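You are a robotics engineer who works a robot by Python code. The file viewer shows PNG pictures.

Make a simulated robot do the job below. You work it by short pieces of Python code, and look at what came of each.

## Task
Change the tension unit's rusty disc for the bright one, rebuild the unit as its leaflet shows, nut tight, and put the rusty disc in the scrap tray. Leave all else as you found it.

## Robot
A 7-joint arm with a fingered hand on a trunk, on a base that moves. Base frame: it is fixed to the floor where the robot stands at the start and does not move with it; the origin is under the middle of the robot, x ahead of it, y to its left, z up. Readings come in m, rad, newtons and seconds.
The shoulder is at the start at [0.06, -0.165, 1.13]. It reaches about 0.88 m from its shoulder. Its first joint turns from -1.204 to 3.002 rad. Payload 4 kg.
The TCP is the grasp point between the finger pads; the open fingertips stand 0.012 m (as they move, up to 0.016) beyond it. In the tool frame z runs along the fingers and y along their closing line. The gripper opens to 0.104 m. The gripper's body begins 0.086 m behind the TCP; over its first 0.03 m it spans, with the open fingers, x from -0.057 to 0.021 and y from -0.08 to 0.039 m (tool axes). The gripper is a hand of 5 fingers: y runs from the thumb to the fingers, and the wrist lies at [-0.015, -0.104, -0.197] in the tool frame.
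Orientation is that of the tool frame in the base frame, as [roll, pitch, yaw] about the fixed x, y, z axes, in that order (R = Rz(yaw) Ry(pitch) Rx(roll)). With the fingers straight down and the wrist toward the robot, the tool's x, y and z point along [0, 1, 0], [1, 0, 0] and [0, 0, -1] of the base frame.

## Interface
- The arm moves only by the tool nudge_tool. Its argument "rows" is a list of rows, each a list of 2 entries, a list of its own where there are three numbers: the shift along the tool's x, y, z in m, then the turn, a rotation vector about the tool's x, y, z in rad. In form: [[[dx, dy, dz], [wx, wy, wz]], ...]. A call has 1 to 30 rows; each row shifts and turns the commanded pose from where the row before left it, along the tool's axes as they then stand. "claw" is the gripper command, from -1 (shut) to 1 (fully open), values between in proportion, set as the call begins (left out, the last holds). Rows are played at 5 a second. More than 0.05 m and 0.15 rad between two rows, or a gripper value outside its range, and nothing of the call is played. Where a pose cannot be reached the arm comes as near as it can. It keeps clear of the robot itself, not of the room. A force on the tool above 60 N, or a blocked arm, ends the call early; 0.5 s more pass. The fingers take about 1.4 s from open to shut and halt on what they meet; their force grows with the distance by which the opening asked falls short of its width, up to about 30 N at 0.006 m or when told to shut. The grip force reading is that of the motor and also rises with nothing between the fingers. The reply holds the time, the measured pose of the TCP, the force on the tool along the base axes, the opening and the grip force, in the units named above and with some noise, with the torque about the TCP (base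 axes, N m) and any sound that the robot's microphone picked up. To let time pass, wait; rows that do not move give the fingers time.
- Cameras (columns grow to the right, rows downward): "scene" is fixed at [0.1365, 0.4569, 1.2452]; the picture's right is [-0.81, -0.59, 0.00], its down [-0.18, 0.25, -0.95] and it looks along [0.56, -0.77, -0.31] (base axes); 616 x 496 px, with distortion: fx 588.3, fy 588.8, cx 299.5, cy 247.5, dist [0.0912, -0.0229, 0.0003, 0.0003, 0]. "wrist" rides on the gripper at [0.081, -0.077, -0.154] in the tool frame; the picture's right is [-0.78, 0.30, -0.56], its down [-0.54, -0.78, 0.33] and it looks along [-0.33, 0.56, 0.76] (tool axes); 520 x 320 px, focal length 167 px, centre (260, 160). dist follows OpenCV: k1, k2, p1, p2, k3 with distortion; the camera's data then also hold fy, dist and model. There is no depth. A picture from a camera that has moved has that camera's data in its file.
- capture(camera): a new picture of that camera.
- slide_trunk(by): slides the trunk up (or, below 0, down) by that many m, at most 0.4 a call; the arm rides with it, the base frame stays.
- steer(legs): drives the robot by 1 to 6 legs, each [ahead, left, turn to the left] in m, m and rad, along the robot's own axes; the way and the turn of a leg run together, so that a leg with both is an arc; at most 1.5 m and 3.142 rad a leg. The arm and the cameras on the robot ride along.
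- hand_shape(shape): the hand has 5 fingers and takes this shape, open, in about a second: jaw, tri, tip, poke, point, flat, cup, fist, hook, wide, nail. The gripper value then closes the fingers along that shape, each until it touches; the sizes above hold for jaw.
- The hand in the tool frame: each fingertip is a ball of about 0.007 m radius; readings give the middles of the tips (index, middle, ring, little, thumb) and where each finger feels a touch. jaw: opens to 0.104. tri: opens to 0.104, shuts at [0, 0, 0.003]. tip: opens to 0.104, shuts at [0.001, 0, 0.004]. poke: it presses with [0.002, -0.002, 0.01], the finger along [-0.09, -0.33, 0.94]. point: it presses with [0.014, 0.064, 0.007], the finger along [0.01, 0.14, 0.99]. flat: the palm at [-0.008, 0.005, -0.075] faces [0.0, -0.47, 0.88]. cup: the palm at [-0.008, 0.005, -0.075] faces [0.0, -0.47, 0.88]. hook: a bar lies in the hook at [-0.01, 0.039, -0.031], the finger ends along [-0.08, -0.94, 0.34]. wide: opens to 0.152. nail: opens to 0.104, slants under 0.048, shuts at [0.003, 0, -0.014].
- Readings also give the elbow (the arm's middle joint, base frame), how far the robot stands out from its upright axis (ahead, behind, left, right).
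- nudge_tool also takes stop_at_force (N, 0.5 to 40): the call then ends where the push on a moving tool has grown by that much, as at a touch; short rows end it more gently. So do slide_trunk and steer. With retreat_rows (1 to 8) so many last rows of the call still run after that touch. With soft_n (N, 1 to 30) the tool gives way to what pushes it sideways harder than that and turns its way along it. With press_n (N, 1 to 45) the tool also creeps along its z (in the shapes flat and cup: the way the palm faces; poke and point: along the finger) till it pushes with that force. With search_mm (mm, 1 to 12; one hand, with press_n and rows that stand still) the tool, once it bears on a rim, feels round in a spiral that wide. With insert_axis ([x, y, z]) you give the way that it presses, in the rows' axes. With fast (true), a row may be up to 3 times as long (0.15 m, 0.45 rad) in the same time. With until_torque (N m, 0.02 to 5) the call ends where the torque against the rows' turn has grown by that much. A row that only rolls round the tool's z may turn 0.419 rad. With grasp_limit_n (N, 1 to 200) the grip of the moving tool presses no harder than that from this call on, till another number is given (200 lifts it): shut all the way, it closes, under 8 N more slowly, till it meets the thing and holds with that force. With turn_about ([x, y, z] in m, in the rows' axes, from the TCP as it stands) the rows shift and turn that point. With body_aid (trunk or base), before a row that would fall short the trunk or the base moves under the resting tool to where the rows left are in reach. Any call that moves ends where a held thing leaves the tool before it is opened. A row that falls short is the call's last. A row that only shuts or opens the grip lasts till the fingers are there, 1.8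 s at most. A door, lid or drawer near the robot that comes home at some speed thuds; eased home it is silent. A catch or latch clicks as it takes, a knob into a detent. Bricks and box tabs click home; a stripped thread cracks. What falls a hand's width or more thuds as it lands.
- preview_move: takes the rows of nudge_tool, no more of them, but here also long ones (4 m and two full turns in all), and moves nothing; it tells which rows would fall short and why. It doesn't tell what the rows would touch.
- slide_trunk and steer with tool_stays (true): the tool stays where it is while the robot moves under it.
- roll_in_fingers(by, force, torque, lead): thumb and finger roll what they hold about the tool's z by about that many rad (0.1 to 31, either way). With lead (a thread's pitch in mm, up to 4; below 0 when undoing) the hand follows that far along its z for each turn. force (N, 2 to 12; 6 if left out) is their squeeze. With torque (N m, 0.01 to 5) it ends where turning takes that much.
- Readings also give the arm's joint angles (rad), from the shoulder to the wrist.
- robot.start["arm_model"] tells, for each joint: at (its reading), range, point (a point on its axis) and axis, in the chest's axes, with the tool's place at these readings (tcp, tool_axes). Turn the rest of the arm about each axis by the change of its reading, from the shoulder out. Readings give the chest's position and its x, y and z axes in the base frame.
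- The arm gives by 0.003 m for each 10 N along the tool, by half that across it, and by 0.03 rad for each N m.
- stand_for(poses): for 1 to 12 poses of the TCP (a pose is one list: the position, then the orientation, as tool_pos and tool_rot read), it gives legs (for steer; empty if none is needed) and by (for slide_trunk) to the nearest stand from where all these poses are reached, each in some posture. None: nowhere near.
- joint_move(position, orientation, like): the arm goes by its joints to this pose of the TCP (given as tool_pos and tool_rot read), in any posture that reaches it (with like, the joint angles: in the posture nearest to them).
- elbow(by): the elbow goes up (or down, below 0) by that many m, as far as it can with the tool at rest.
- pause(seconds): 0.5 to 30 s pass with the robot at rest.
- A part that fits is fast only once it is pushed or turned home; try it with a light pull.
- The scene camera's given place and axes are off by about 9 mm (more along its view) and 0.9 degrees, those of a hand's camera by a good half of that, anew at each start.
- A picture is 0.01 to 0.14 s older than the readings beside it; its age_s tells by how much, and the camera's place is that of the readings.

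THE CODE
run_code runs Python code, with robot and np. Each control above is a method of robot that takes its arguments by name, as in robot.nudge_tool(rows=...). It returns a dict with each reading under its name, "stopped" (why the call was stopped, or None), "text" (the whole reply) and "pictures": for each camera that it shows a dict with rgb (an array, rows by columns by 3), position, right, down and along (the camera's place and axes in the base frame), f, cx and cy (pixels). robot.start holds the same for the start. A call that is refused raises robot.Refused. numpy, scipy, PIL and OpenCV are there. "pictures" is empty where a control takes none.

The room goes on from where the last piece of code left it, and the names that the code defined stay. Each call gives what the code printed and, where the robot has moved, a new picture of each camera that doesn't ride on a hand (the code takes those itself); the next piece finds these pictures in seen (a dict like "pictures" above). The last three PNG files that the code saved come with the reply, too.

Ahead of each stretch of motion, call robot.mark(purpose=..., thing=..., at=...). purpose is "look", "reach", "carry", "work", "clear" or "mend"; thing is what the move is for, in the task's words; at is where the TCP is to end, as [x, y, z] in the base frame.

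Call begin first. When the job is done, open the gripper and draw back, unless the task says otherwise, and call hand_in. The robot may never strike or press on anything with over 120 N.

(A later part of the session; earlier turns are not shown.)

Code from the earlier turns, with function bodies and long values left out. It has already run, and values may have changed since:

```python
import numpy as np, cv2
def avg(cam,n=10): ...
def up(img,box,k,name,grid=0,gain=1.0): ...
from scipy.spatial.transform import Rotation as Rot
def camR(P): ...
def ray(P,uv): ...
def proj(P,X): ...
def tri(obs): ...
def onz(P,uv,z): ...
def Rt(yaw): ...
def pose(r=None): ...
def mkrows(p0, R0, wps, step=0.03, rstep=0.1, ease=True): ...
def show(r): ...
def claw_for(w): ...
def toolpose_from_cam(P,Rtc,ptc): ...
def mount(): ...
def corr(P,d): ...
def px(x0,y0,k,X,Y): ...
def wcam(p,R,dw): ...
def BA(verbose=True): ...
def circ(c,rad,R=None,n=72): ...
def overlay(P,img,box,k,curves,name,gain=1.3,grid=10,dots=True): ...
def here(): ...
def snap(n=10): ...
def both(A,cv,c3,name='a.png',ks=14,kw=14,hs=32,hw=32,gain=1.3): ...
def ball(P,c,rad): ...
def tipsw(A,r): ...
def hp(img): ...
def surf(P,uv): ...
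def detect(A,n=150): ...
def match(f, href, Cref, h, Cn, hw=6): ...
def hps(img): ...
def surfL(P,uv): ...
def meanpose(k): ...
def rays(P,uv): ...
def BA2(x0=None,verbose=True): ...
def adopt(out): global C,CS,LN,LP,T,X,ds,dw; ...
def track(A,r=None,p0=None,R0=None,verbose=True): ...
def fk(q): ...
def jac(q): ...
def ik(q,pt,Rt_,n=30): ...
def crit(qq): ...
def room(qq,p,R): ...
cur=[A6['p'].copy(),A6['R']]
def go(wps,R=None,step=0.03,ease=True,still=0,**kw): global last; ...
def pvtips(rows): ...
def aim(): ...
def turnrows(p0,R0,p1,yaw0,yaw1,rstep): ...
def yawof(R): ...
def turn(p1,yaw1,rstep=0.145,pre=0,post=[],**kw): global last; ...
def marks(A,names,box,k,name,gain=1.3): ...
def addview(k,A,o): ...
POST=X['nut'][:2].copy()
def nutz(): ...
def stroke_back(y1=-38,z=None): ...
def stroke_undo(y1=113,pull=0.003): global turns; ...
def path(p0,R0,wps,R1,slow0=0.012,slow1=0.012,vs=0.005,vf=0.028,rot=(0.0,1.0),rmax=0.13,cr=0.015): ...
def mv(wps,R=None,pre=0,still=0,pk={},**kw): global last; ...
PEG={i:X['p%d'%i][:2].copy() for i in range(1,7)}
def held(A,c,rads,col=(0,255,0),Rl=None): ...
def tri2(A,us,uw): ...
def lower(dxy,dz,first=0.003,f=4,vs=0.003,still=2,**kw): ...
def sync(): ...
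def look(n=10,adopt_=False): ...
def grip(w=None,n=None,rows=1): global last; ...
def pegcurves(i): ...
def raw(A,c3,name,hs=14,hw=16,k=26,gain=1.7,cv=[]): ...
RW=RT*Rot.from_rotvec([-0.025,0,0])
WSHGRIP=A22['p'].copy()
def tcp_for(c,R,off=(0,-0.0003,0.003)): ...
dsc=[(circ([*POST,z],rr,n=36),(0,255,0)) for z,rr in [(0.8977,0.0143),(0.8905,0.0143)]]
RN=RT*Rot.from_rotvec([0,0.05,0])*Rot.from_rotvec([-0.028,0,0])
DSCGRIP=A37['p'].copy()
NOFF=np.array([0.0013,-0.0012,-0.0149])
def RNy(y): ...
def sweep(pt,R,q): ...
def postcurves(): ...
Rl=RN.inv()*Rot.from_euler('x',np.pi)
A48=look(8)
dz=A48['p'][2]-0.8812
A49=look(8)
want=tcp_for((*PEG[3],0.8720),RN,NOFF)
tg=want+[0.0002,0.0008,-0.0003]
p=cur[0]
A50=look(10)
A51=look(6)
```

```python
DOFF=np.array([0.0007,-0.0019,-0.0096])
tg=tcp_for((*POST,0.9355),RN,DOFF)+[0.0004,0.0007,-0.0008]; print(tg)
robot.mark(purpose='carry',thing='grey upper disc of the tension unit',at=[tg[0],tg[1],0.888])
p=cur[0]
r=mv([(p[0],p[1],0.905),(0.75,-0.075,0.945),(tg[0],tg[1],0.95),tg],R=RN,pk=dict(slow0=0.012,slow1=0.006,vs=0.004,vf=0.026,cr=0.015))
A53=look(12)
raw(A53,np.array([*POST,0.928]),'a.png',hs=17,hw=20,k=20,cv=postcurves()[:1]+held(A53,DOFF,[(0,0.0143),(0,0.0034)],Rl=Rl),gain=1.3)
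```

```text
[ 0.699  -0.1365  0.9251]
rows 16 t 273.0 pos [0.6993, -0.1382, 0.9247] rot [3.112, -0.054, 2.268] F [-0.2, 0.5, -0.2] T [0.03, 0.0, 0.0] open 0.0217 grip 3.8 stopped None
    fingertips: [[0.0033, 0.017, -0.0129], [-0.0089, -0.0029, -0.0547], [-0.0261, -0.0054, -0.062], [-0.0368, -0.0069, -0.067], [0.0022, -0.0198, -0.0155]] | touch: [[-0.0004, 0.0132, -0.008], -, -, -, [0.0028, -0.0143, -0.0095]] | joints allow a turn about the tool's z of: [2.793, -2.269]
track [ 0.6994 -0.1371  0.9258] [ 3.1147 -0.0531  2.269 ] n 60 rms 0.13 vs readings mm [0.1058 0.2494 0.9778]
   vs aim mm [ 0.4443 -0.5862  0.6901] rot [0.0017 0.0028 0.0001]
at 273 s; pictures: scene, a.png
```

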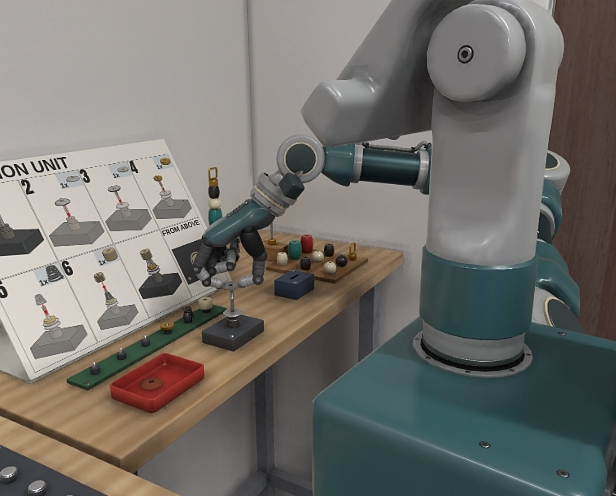

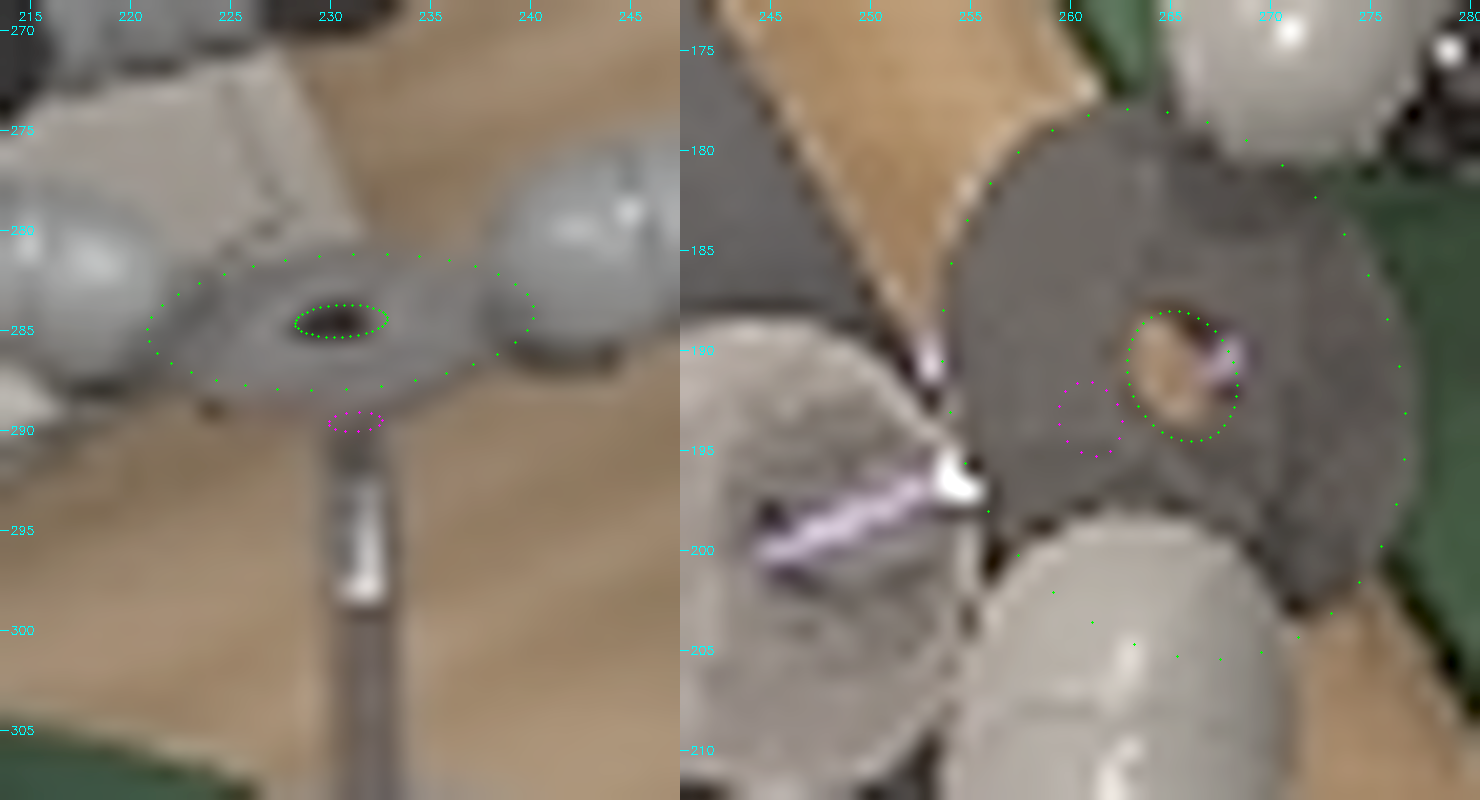

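```python
PT_=np.array([0.6969,-0.1385])
Xd=tri2(A53,(230.2,284.7),(265.8,190.8)); d=PT_-Xd[:2]; print(d*1000)
r=lower(d,0.013,first=0.0015,f=2,vs=0.0014,still=0)
A54=look(8); print('free centre off mm',(A54['p'][:2]+(Xd-A53['p'])[:2]-PT_)*1000)
raw(A54,np.array([*POST,0.922]),'a.png',hs=17,hw=20,k=20,cv=[],gain=1.3)
```

```text
point [ 0.6982 -0.138   0.9351] miss [0.0001, 0.0001] in tool mm [ 0.5481 -1.2946 -9.347 ]
[-1.3008 -0.4757]
rows 10 t 275.3 pos [0.6981, -0.1385, 0.9127] rot [3.111, -0.054, 2.268] F [1.1, 1.3, -0.2] T [0.01, 0.01, 0.03] open 0.0214 grip 4.1 stopped None
    fingertips: [[0.0033, 0.017, -0.0129], [-0.0089, -0.0029, -0.0547], [-0.0261, -0.0054, -0.062], [-0.0368, -0.0069, -0.067], [0.0022, -0.0198, -0.0155]] | touch: [[0.0001, 0.0133, -0.0092], -, -, -, [0.0032, -0.0137, -0.0096]] | joints allow a turn about the tool's z of: [2.967, -2.443]
track [ 0.6983 -0.1381  0.913 ] [ 3.1133 -0.0536  2.2678] n 60 rms 0.135 vs readings mm [ 0.2452 -0.3919  0.5513]
   vs aim mm [ 0.6129 -1.0962  0.8986] rot [ 0.003   0.0021 -0.0011]
free centre off mm [ 0.1686 -0.51  ]
at 275 s; pictures: scene, a.png
```

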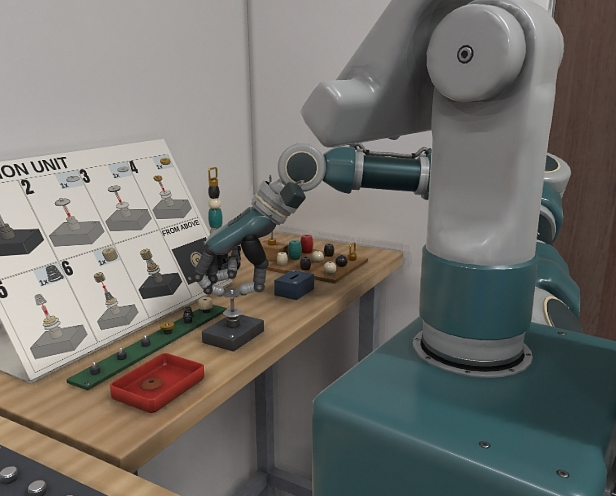

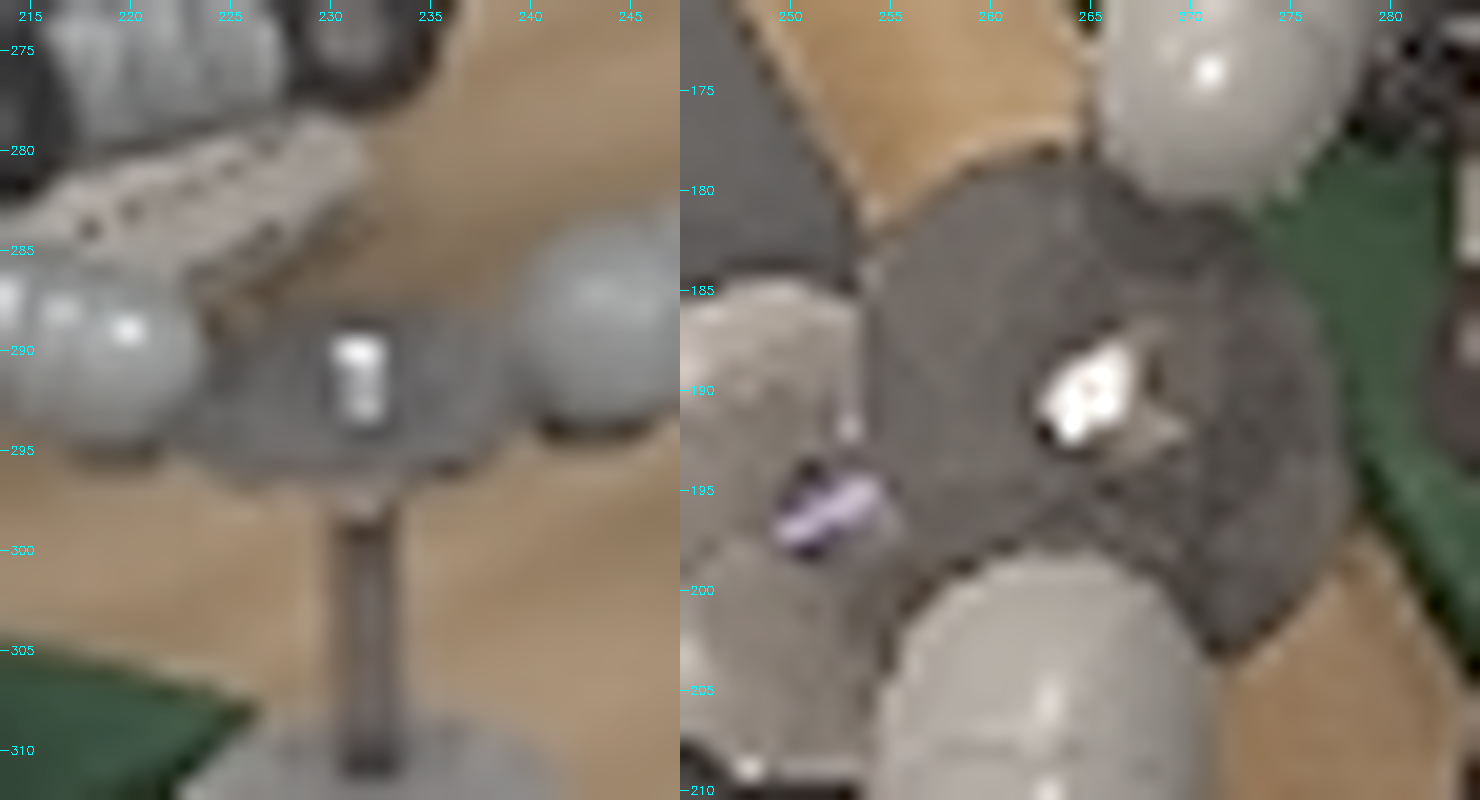

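```python
r=lower(np.array([-0.0001,0.0001]),A54['p'][2]-0.8881,first=0,f=3.5,vs=0.003,still=2)
A55=look(8)
raw(A55,np.array([*POST,0.900]),'a.png',hs=22,hw=23,k=17,gain=1.3,cv=dsc)
```

```text
rows 11 t 278.2 pos [0.6981, -0.1391, 0.8881] rot [3.112, -0.054, 2.268] F [1.2, 1.4, 0.0] T [-0.02, -0.01, 0.04] open 0.0217 grip 3.9 stopped stopped in row 11: the force on the tool changed by as much as was asked; the commanded pose now lies on the row's line, as far along as the tool got
    mean force: [2.62, 0.59, 2.05] | fingertips: [[0.0032, 0.0177, -0.0137], [-0.0089, -0.0029, -0.0547], [-0.0261, -0.0054, -0.062], [-0.0368, -0.0069, -0.067], [0.0025, -0.0197, -0.0153]] | touch: [[0.0004, 0.0118, -0.0095], -, -, -, [0.0028, -0.0143, -0.0099]] | joints allow a turn about the tool's z of: [2.967, -2.793] | stopped in row 11: the force on the tool changed by as much as was asked; the commanded pose now lies on the row's line, as far along as the tool got
track [ 0.6983 -0.1378  0.8882] [ 3.1138 -0.0538  2.2679] n 55 rms 0.136 vs readings mm [-0.0503  0.2022  0.4118]
   vs aim mm [ 0.7256 -0.9528  1.0156] rot [ 0.0028  0.0026 -0.0011]
at 278 s; pictures: scene, a.png
```

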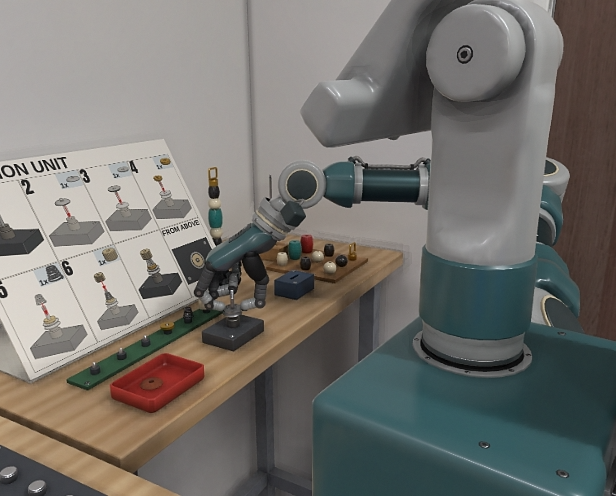

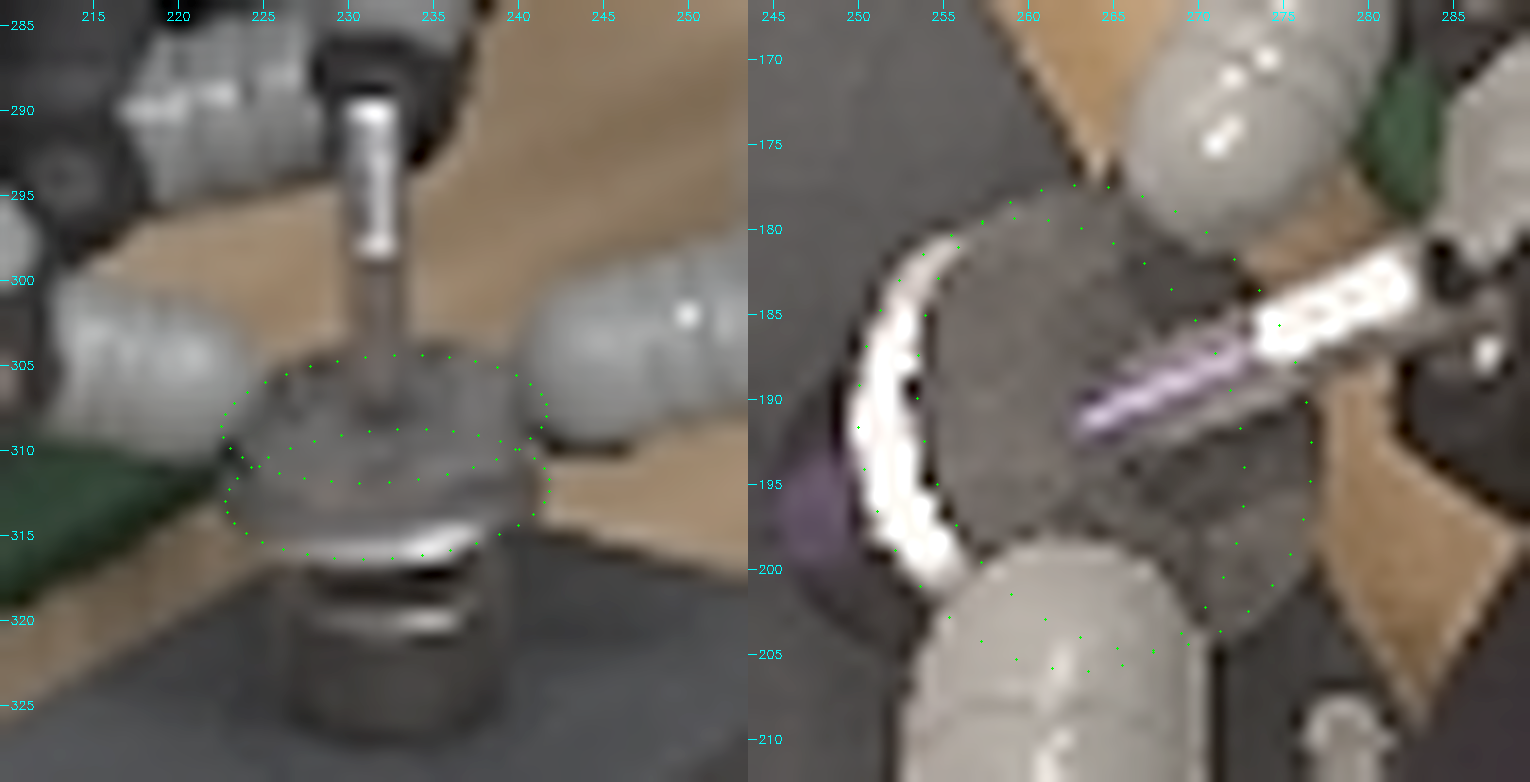

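```python
sync()
robot.mark(purpose='clear',thing='grey upper disc of the tension unit',at=cur[0].tolist())
grip(0.037)
want=tcp_for((*PEG[4],0.8690),RW,(0,-0.0013,0.0028)); print(want,WSHGRIP)
robot.mark(purpose='reach',thing='brass washer of the tension unit',at=want.tolist())
p=cur[0]
r=mv([(p[0],p[1],0.948),(0.765,-0.095,0.935)],R=RW,pk=dict(slow0=0.012,slow1=0.0,vs=0.008,cr=0.012,rot=(0.4,1.0)))
r=robot.hand_shape(shape='tip'); last=r; show(r)
tg=want+[0.0002,0.0,-0.0008]
r=mv([(tg[0],tg[1],0.915),tg],R=RW,pk=dict(slow0=0.02,slow1=0.012,vs=0.006,vf=0.008),claw=claw_for(0.031))
A56=look(10); print('off mm',(A56['p']-want)*1000)
tp=tipsw(A56,r); print(tp[0],tp[4])
raw(A56,np.array([*PEG[4],0.870]),'a.png',hs=26,hw=26,k=14,gain=1.3,cv=[(circ([*PEG[4],0.8695],0.0103,n=36),(0,255,0)),(np.array([tp[0],tp[4]]),(255,0,0))])
up(A56['S'],(212,282,254,332),18,'b.png',5,1.4)
```

```text
aim [ 0.6977 -0.1372  0.8878] [ 3.111  -0.0522  2.2678]
t 279.5 pos [0.6979, -0.1394, 0.8881] rot [3.112, -0.054, 2.268] F [-0.4, 0.0, 0.3] T [0.01, 0.02, -0.03] open 0.0367 grip 0.1 stopped None
    mean force: [0.32, 0.39, -0.01] | fingertips: [[0.0011, 0.0258, -0.0128], [-0.0095, -0.0044, -0.0486], [-0.0254, -0.007, -0.0571], [-0.0368, -0.0064, -0.065], [0.0018, -0.0265, -0.0156]] | joints allow a turn about the tool's z of: [2.967, -2.793]
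[ 0.7828 -0.0826  0.8718] [ 0.7828 -0.0815  0.872 ]
rows 8 t 281.6 pos [0.7662, -0.0958, 0.9337] rot [3.118, -0.001, 2.27] F [0.9, 0.3, 0.2] T [-0.01, 0.02, 0.02] open 0.0367 grip 0.0 stopped None
    fingertips: [[0.0011, 0.0258, -0.0128], [-0.0096, -0.0034, -0.0464], [-0.025, -0.0072, -0.0555], [-0.0369, -0.0084, -0.062], [0.0018, -0.0265, -0.0156]] | joints allow a turn about the tool's z of: [2.094, -1.571]
t 282.5 pos [0.7661, -0.0961, 0.9337] rot [3.116, 0.001, 2.271] F [-0.4, 0.2, -0.5] T [0.01, 0.0, 0.01] open 0.0967 grip 0.0 stopped None
    fingertips: [[-0.0001, 0.0575, 0.0022], [-0.0096, -0.0034, -0.0464], [-0.025, -0.0072, -0.0555], [-0.0369, -0.0084, -0.062], [0.0004, -0.0584, 0.0021]]
rows 11 t 285.3 pos [0.7834, -0.0853, 0.871] rot [3.116, 0.001, 2.271] F [0.0, -0.8, 0.0] T [-0.01, -0.01, -0.01] open 0.0296 grip 0.1 stopped None
    fingertips: [[0.0003, 0.0225, 0.0034], [-0.0096, -0.0034, -0.0464], [-0.025, -0.0072, -0.0555], [-0.0357, -0.0081, -0.0626], [0.0001, -0.023, 0.0039]] | joints allow a turn about the tool's z of: [1.92, -1.396]
track [ 0.7836 -0.0834  0.8723] [3.1156 0.0004 2.2706] n 24 rms 0.192 vs readings mm [-0.4294  1.4258  1.6193]
   vs aim mm [ 0.5514 -0.8241  1.3053] rot [ 0.0004 -0.001   0.0017]
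off mm [ 0.7514 -0.8241  0.5053]
[ 0.8007 -0.0687  0.8695] [ 0.766  -0.0981  0.8678]
at 285 s; pictures: scene, a.png, b.png
```

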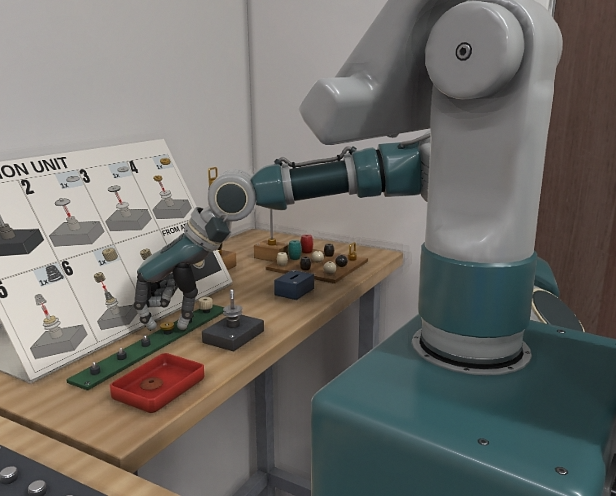

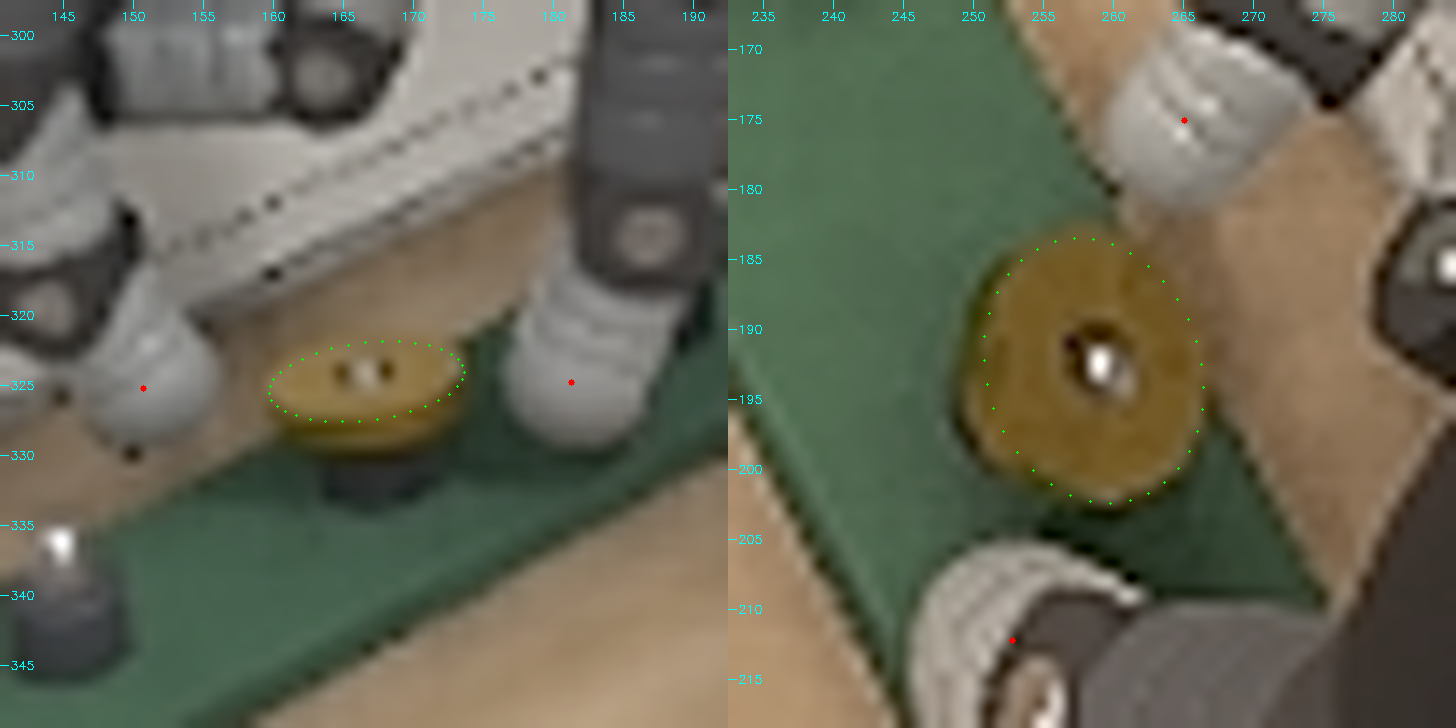

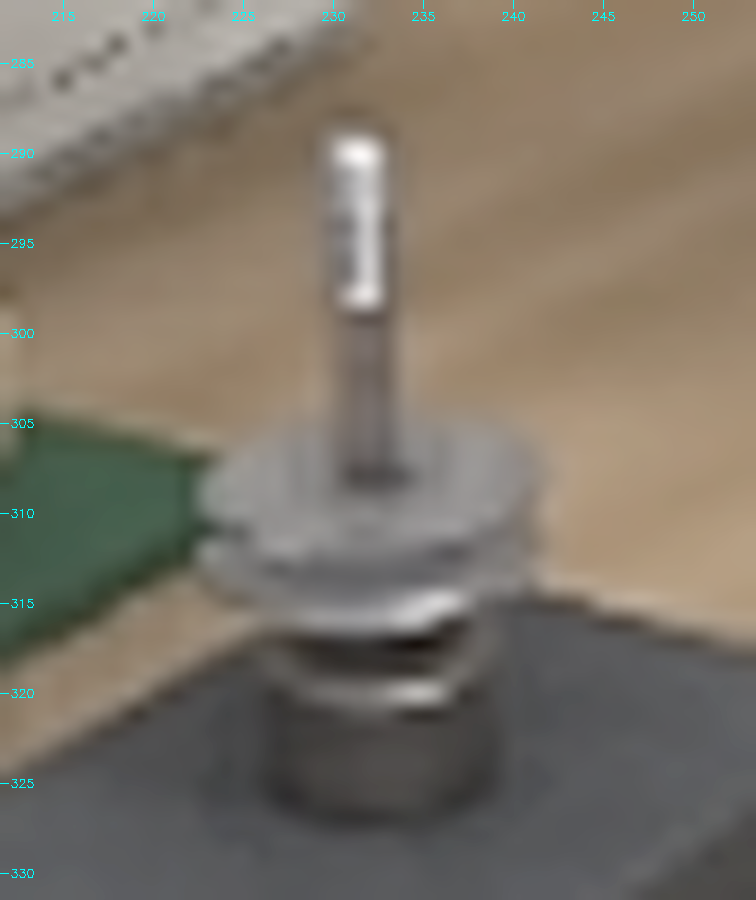

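```python
r=mv([cur[0]+[-0.0007,0.0008,-0.0008]],R=RW,still=5,claw=-1,grasp_limit_n=6)
A57=look(8); print('off mm',(A57['p']-want)*1000)
raw(A57,np.array([*PEG[4],0.870]),'a.png',hs=20,hw=20,k=18,gain=1.3,cv=[(circ([*PEG[4],0.8695],0.0103,n=36),(0,255,0))])
```

```text
rows 6 t 286.9 pos [0.7815, -0.0833, 0.8715] rot [3.116, 0.0, 2.271] F [-0.6, 0.0, -0.8] T [0.0, 0.01, -0.02] open 0.0169 grip 6.2 stopped None
    mean force: [-0.46, -0.33, 0.12] | fingertips: [[0.0007, 0.014, 0.0043], [-0.0082, -0.0039, -0.0516], [-0.0248, -0.0066, -0.0602], [-0.0357, -0.0066, -0.0657], [0.0, -0.0155, 0.0026]] | touch: [[0.0012, 0.0103, 0.0041], -, -, -, [-0.0002, -0.0087, 0.003]] | joints allow a turn about the tool's z of: [1.92, -1.396]
track [ 0.7823 -0.0827  0.871 ] [3.1159 0.0001 2.2704] n 22 rms 0.199 vs readings mm [ 0.0771 -0.3601  0.1412]
   vs aim mm [-0.0024 -0.9086  0.7571] rot [ 0.0004 -0.0006  0.0015]
off mm [-0.5024 -0.1086 -0.8429]
at 287 s; pictures: scene, a.png
```

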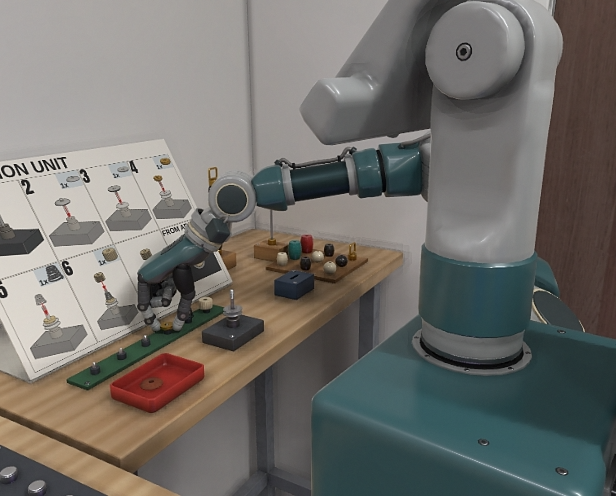

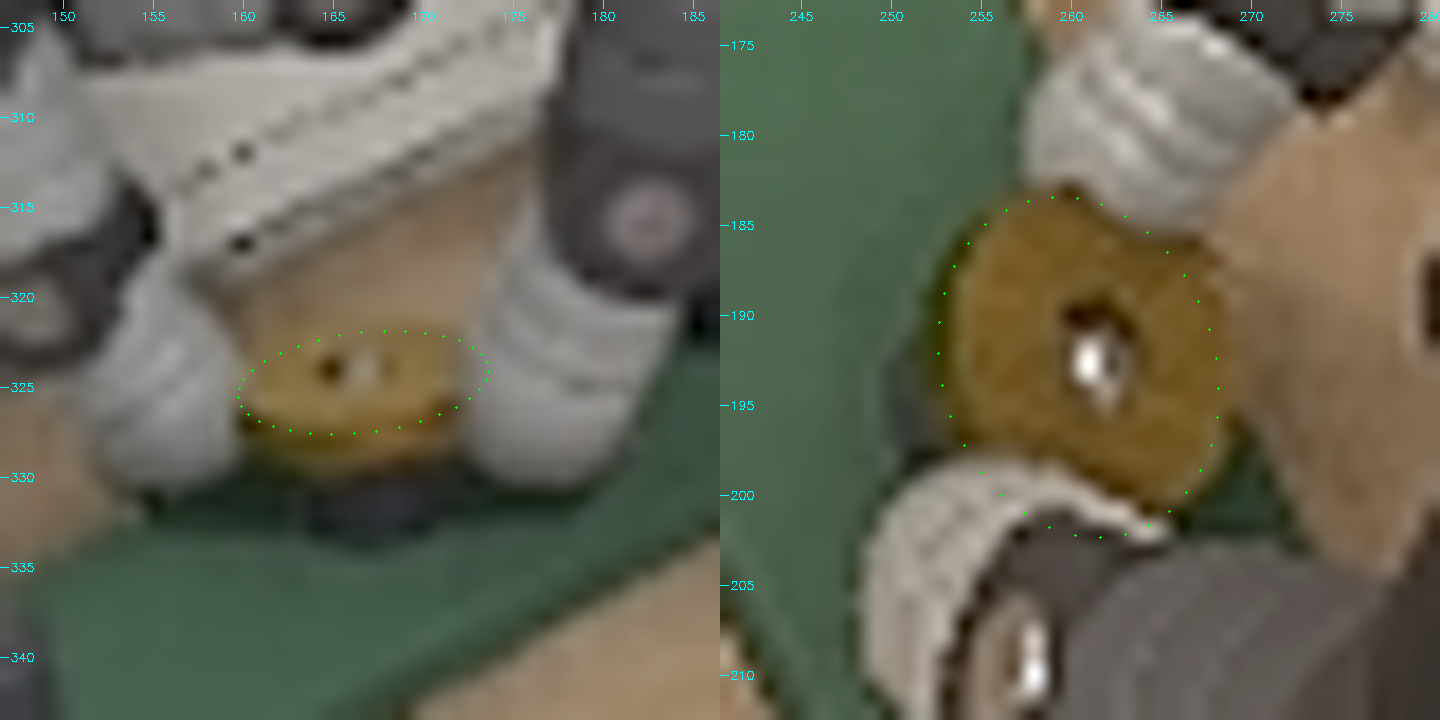

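```python
robot.mark(purpose='carry',thing='brass washer of the tension unit',at=[0.698,-0.1375,0.908])
r=mv([cur[0]+[0,0,0.005]],R=RW,pk=dict(vs=0.002,vf=0.002))
A58=look(8)
raw(A58,np.array([*PEG[4],0.873]),'a.png',hs=20,hw=20,k=18,gain=1.3,cv=[])
```

```text
rows 3 t 287.8 pos [0.7822, -0.083, 0.8746] rot [3.116, 0.001, 2.271] F [-0.1, -0.2, -0.3] T [0.01, 0.02, 0.0] open 0.0165 grip 6.1 stopped None
    fingertips: [[0.0007, 0.014, 0.0043], [-0.0096, -0.0019, -0.0587], [-0.0245, -0.0057, -0.0656], [-0.0377, -0.0045, -0.0697], [0.0, -0.0155, 0.0026]] | touch: [[0.0005, 0.0102, 0.0042], -, -, -, [-0.0003, -0.01, 0.0034]] | joints allow a turn about the tool's z of: [1.92, -1.396]
track [ 0.782  -0.0823  0.8751] [3.1162 0.0001 2.2702] n 23 rms 0.209 vs readings mm [-0.5654  0.6411 -0.3231]
   vs aim mm [-0.3723 -0.4604 -0.1626] rot [ 0.0002 -0.0003  0.0013]
at 288 s; pictures: scene, a.png
```

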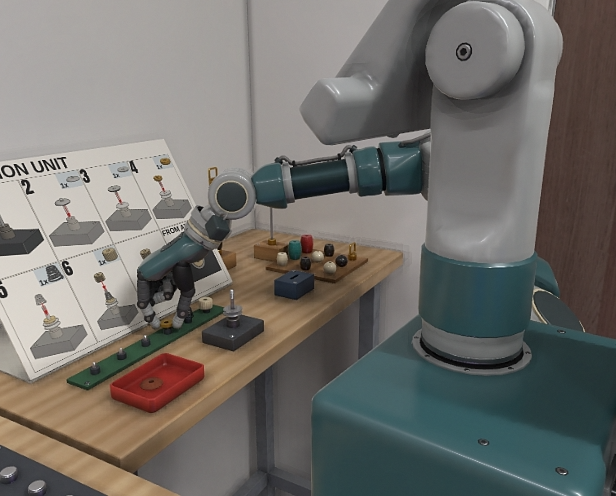

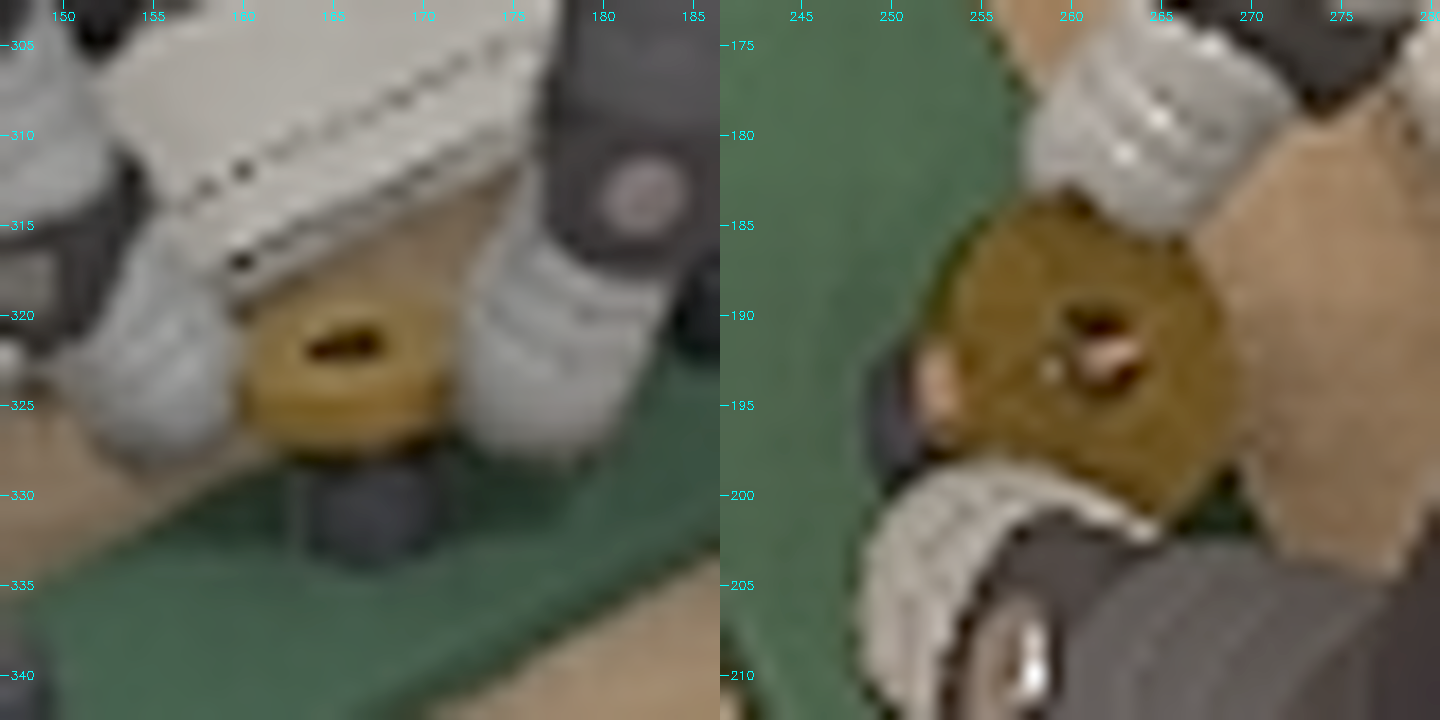

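```python
Xw=tri2(A58,(165.6,321.6),(261.3,191.9)); WOFF=A58['R'].inv().apply(Xw-A58['p'])
tg=tcp_for((*PT_,0.937),RW,WOFF)+[-0.0002,0.0007,-0.0008]; print(tg)
p=cur[0]
r=mv([(p[0],p[1],0.92),(0.745,-0.105,0.962),(tg[0],tg[1],0.965),tg],R=RW,pk=dict(slow0=0.006,slow1=0.006,vs=0.005,vf=0.026,cr=0.015))
A59=look(12)
Rlw=RW.inv()*Rot.from_euler('x',np.pi)
raw(A59,np.array([*POST,0.930]),'a.png',hs=16,hw=18,k=22,cv=postcurves()[:1]+held(A59,WOFF,[(0,0.0103),(0,0.0034)],Rl=Rlw),gain=1.3)
```

```text
point [ 0.7822 -0.0823  0.8748] miss [0.0003, 0.0003] in tool mm [-0.1592  0.1092  0.2227]
[ 0.6965 -0.1378  0.9364]
rows 12 t 290.5 pos [0.6965, -0.1387, 0.9377] rot [3.116, 0.0, 2.271] F [0.2, 0.7, 0.3] T [0.0, -0.02, -0.03] open 0.0165 grip 6.1 stopped None
    fingertips: [[0.0007, 0.014, 0.0043], [-0.0096, -0.0019, -0.0587], [-0.0245, -0.0057, -0.0656], [-0.0376, -0.0047, -0.0709], [0.0, -0.0155, 0.0026]] | touch: [[0.0009, 0.0115, 0.0038], -, -, -, [0.0005, -0.0094, 0.0034]] | joints allow a turn about the tool's z of: [2.793, -2.269]
track [ 0.6962 -0.1387  0.9398] [ 3.1162 -0.0007  2.2705] n 59 rms 0.091 vs readings mm [-0.4851 -0.4155  2.6127]
   vs aim mm [-0.3155 -0.8989  3.3836] rot [0.0008 0.0001 0.0016]
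at 291 s; pictures: scene, a.png
```

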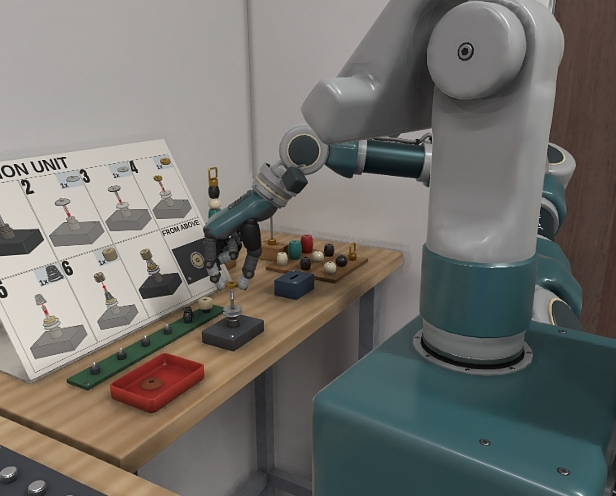

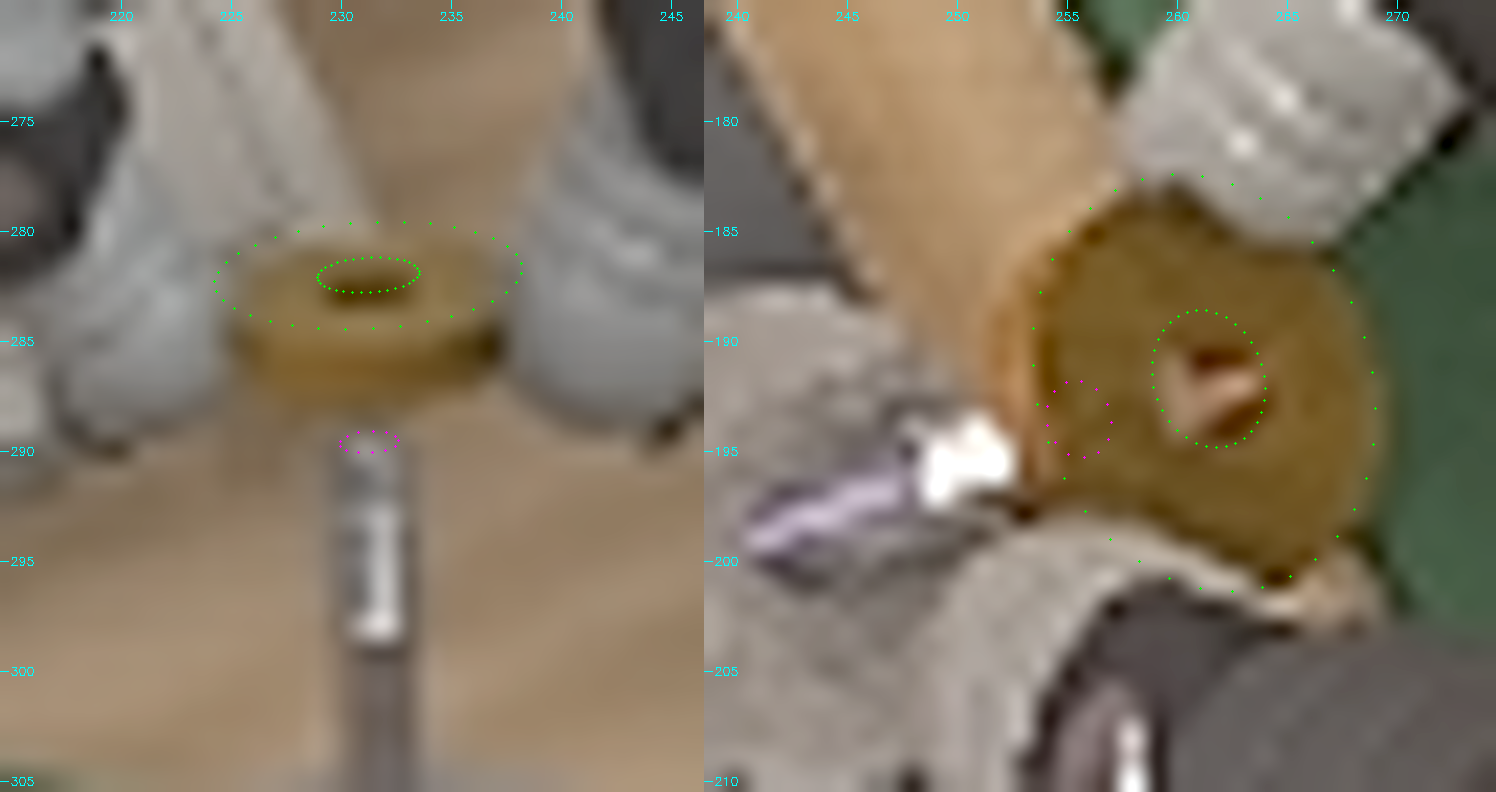

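```python
r=robot.pause(seconds=0.5); last=r; show(r)
A60=look(12)
raw(A60,np.array([*POST,0.930]),'a.png',hs=16,hw=18,k=22,cv=postcurves()[:1]+held(A60,WOFF,[(0,0.0103),(0,0.0034)],Rl=Rlw),gain=1.3)
```

```text
t 291.0 pos [0.6964, -0.1386, 0.9381] rot [3.116, 0.0, 2.271] F [0.1, 0.4, 0.1] T [0.0, 0.0, -0.01] open 0.0165 grip 6.1 stopped None
    mean force: [-0.16, -0.27, 0.13] | fingertips: [[0.0007, 0.014, 0.0043], [-0.0096, -0.0019, -0.0587], [-0.0245, -0.0057, -0.0656], [-0.0376, -0.0047, -0.0709], [0.0, -0.0155, 0.0026]] | touch: [[0.0014, 0.0109, 0.0046], -, -, -, [0.0, -0.0089, 0.0027]]
track [ 0.6961 -0.1384  0.9377] [ 3.1163 -0.0007  2.2705] n 58 rms 0.097 vs readings mm [-0.4746 -0.3081  0.0522]
   vs aim mm [-0.385  -0.68    1.2375] rot [0.0007 0.0002 0.0016]
at 291 s; pictures: scene, a.png
```

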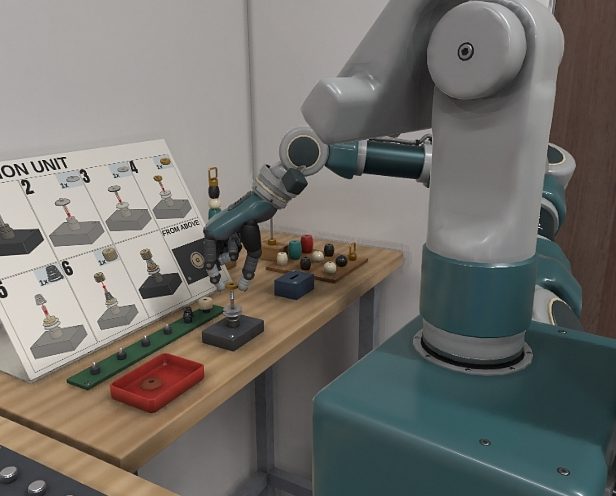

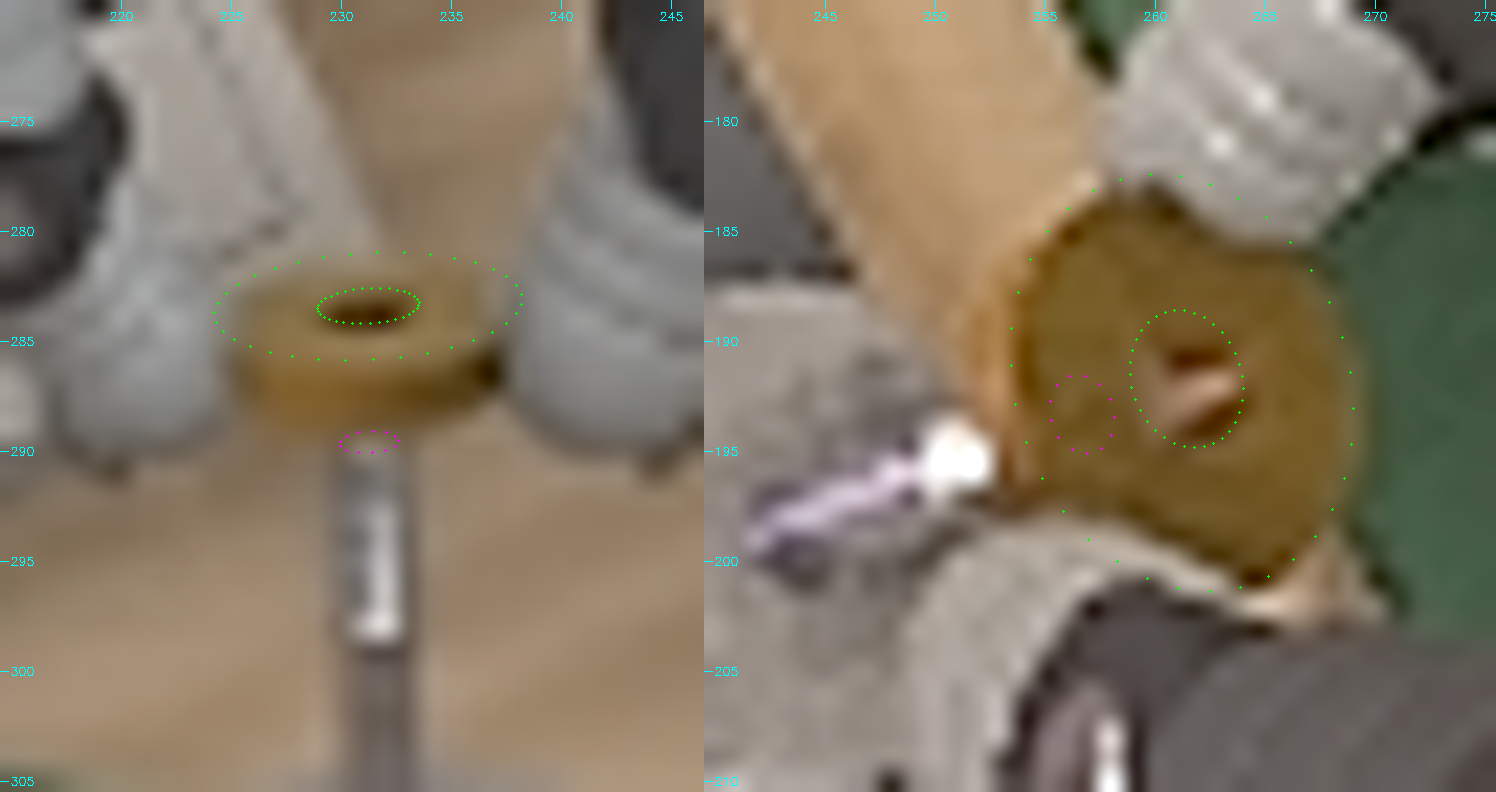

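```python
Xw=tri2(A60,(231.1,283.7),(261.7,192.0)); d=PT_-Xw[:2]; print(d*1000)
r=lower(d+[0,0.0002],0.015,first=0.0015,f=2,vs=0.0014,still=1)
if r['stopped']: sync()
A61=look(8); print('free centre off mm',(A61['p'][:2]+(Xw-A60['p'])[:2]-PT_)*1000)
raw(A61,np.array([*POST,0.922]),'a.png',hs=16,hw=18,k=22,cv=[],gain=1.3)
```

```text
point [ 0.6971 -0.139   0.9366] miss [0.0, 0.0] in tool mm [-1.0256  0.3507  1.038 ]
[-0.1731  0.4731]
rows 12 t 292.6 pos [0.6964, -0.1378, 0.9306] rot [3.116, 0.0, 2.271] F [0.5, -1.7, -1.1] T [-0.01, 0.03, -0.01] open 0.0183 grip 5.6 stopped stopped in row 5: the force on the tool changed by as much as was asked; the commanded pose now lies on the row's line, as far along as the tool got
    fingertips: [[0.0004, 0.0158, 0.0043], [-0.0096, -0.0019, -0.0587], [-0.025, -0.0037, -0.066], [-0.0376, -0.0047, -0.0709], [0.0013, -0.0153, 0.0024]] | touch: [[0.0017, 0.0104, 0.0046], -, -, -, [0.0015, -0.0093, 0.0033]] | joints allow a turn about the tool's z of: [2.793, -2.443] | stopped in row 5: the force on the tool changed by as much as was asked; the commanded pose now lies on the row's line, as far along as the tool got
aim [ 0.6962 -0.1373  0.9328] [3.1167 0.0002 2.2689]
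track [ 0.6964 -0.1379  0.9311] [ 3.1169 -0.0007  2.2705] n 58 rms 0.102 vs readings mm [-0.0765  0.0725  0.2838]
   vs aim mm [ 0.2348 -0.6204 -1.6639] rot [0.0006 0.0007 0.0016]
free centre off mm [0.4331 0.0383]
at 293 s; pictures: scene, a.png
```

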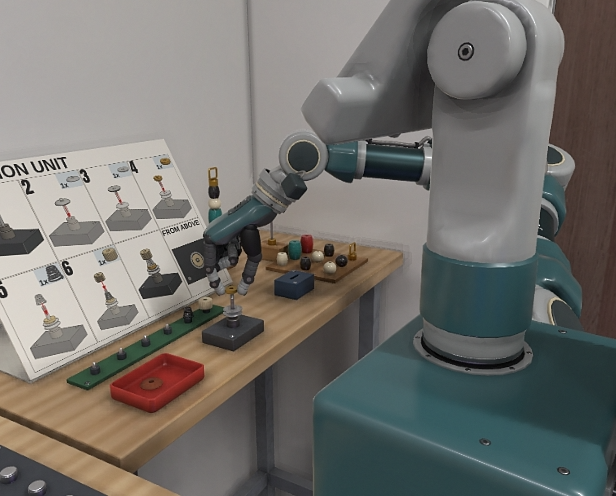

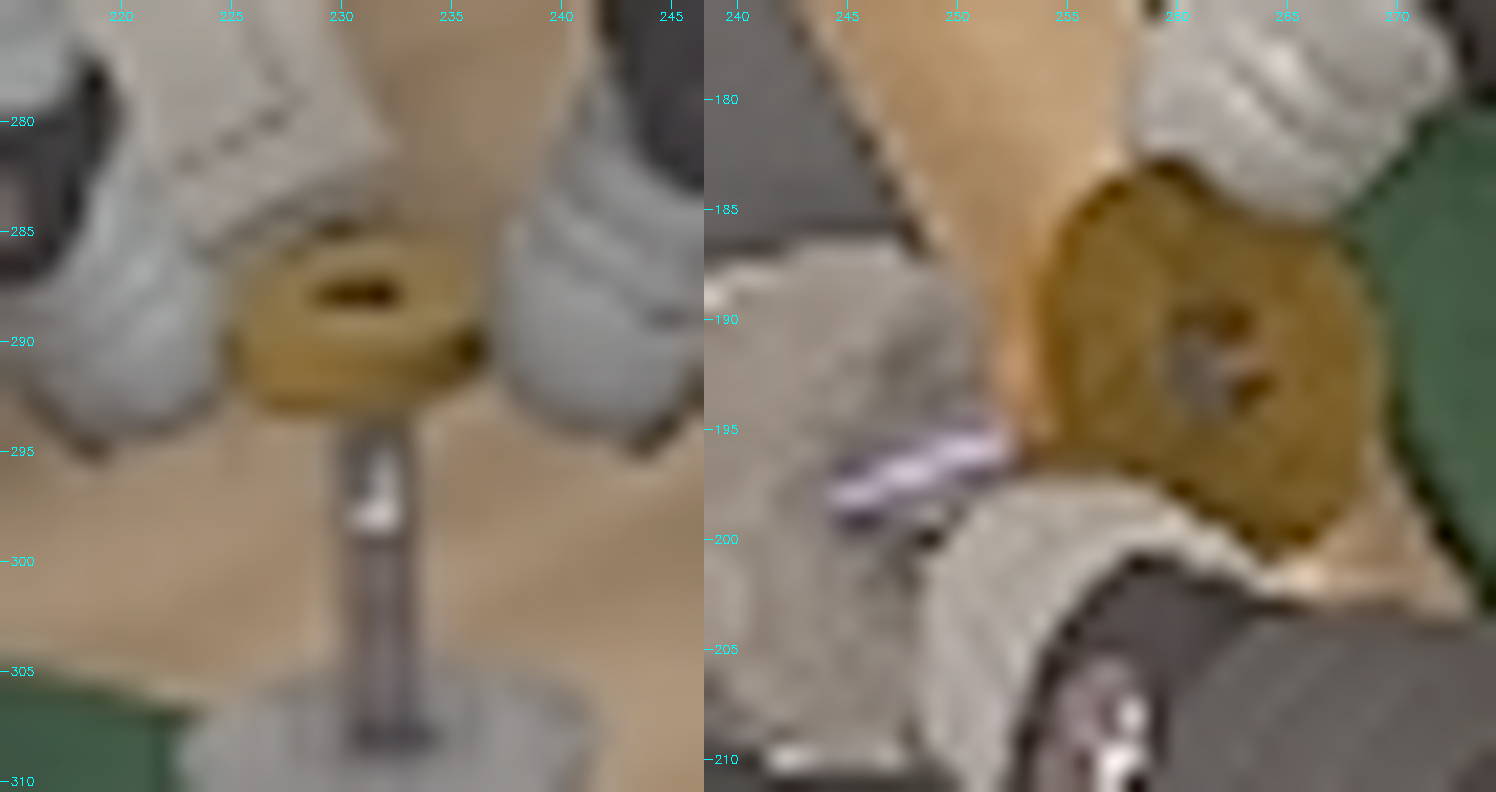

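```python
r=lower(np.array([-0.0003,-0.0006]),cur[0][2]-0.9070,first=0.001,f=3.5,vs=0.003,still=2)
if r['stopped']: sync()
A62=look(8)
raw(A62,np.array([*POST,0.905]),'a.png',hs=19,hw=20,k=19,cv=[],gain=1.3)
```

```text
rows 11 t 295.0 pos [0.6956, -0.1389, 0.9058] rot [3.116, 0.0, 2.271] F [0.6, -0.1, 0.8] T [-0.03, -0.04, -0.03] open 0.018 grip 6.3 stopped None
    mean force: [0.23, -0.41, 0.75] | fingertips: [[0.0004, 0.0158, 0.0043], [-0.0096, -0.0019, -0.0587], [-0.025, -0.0037, -0.066], [-0.0376, -0.0047, -0.0709], [-0.0006, -0.0143, 0.0037]] | touch: [[0.0009, 0.0105, 0.0044], -, -, -, [0.0, -0.0087, 0.0041]] | joints allow a turn about the tool's z of: [2.967, -2.793]
track [ 0.6956 -0.1382  0.9071] [ 3.1166 -0.0005  2.2702] n 60 rms 0.127 vs readings mm [-0.4477  0.066   0.8371]
   vs aim mm [-0.2342 -0.2893  0.1264] rot [0.0006 0.0003 0.0013]
at 295 s; pictures: scene, a.png
```

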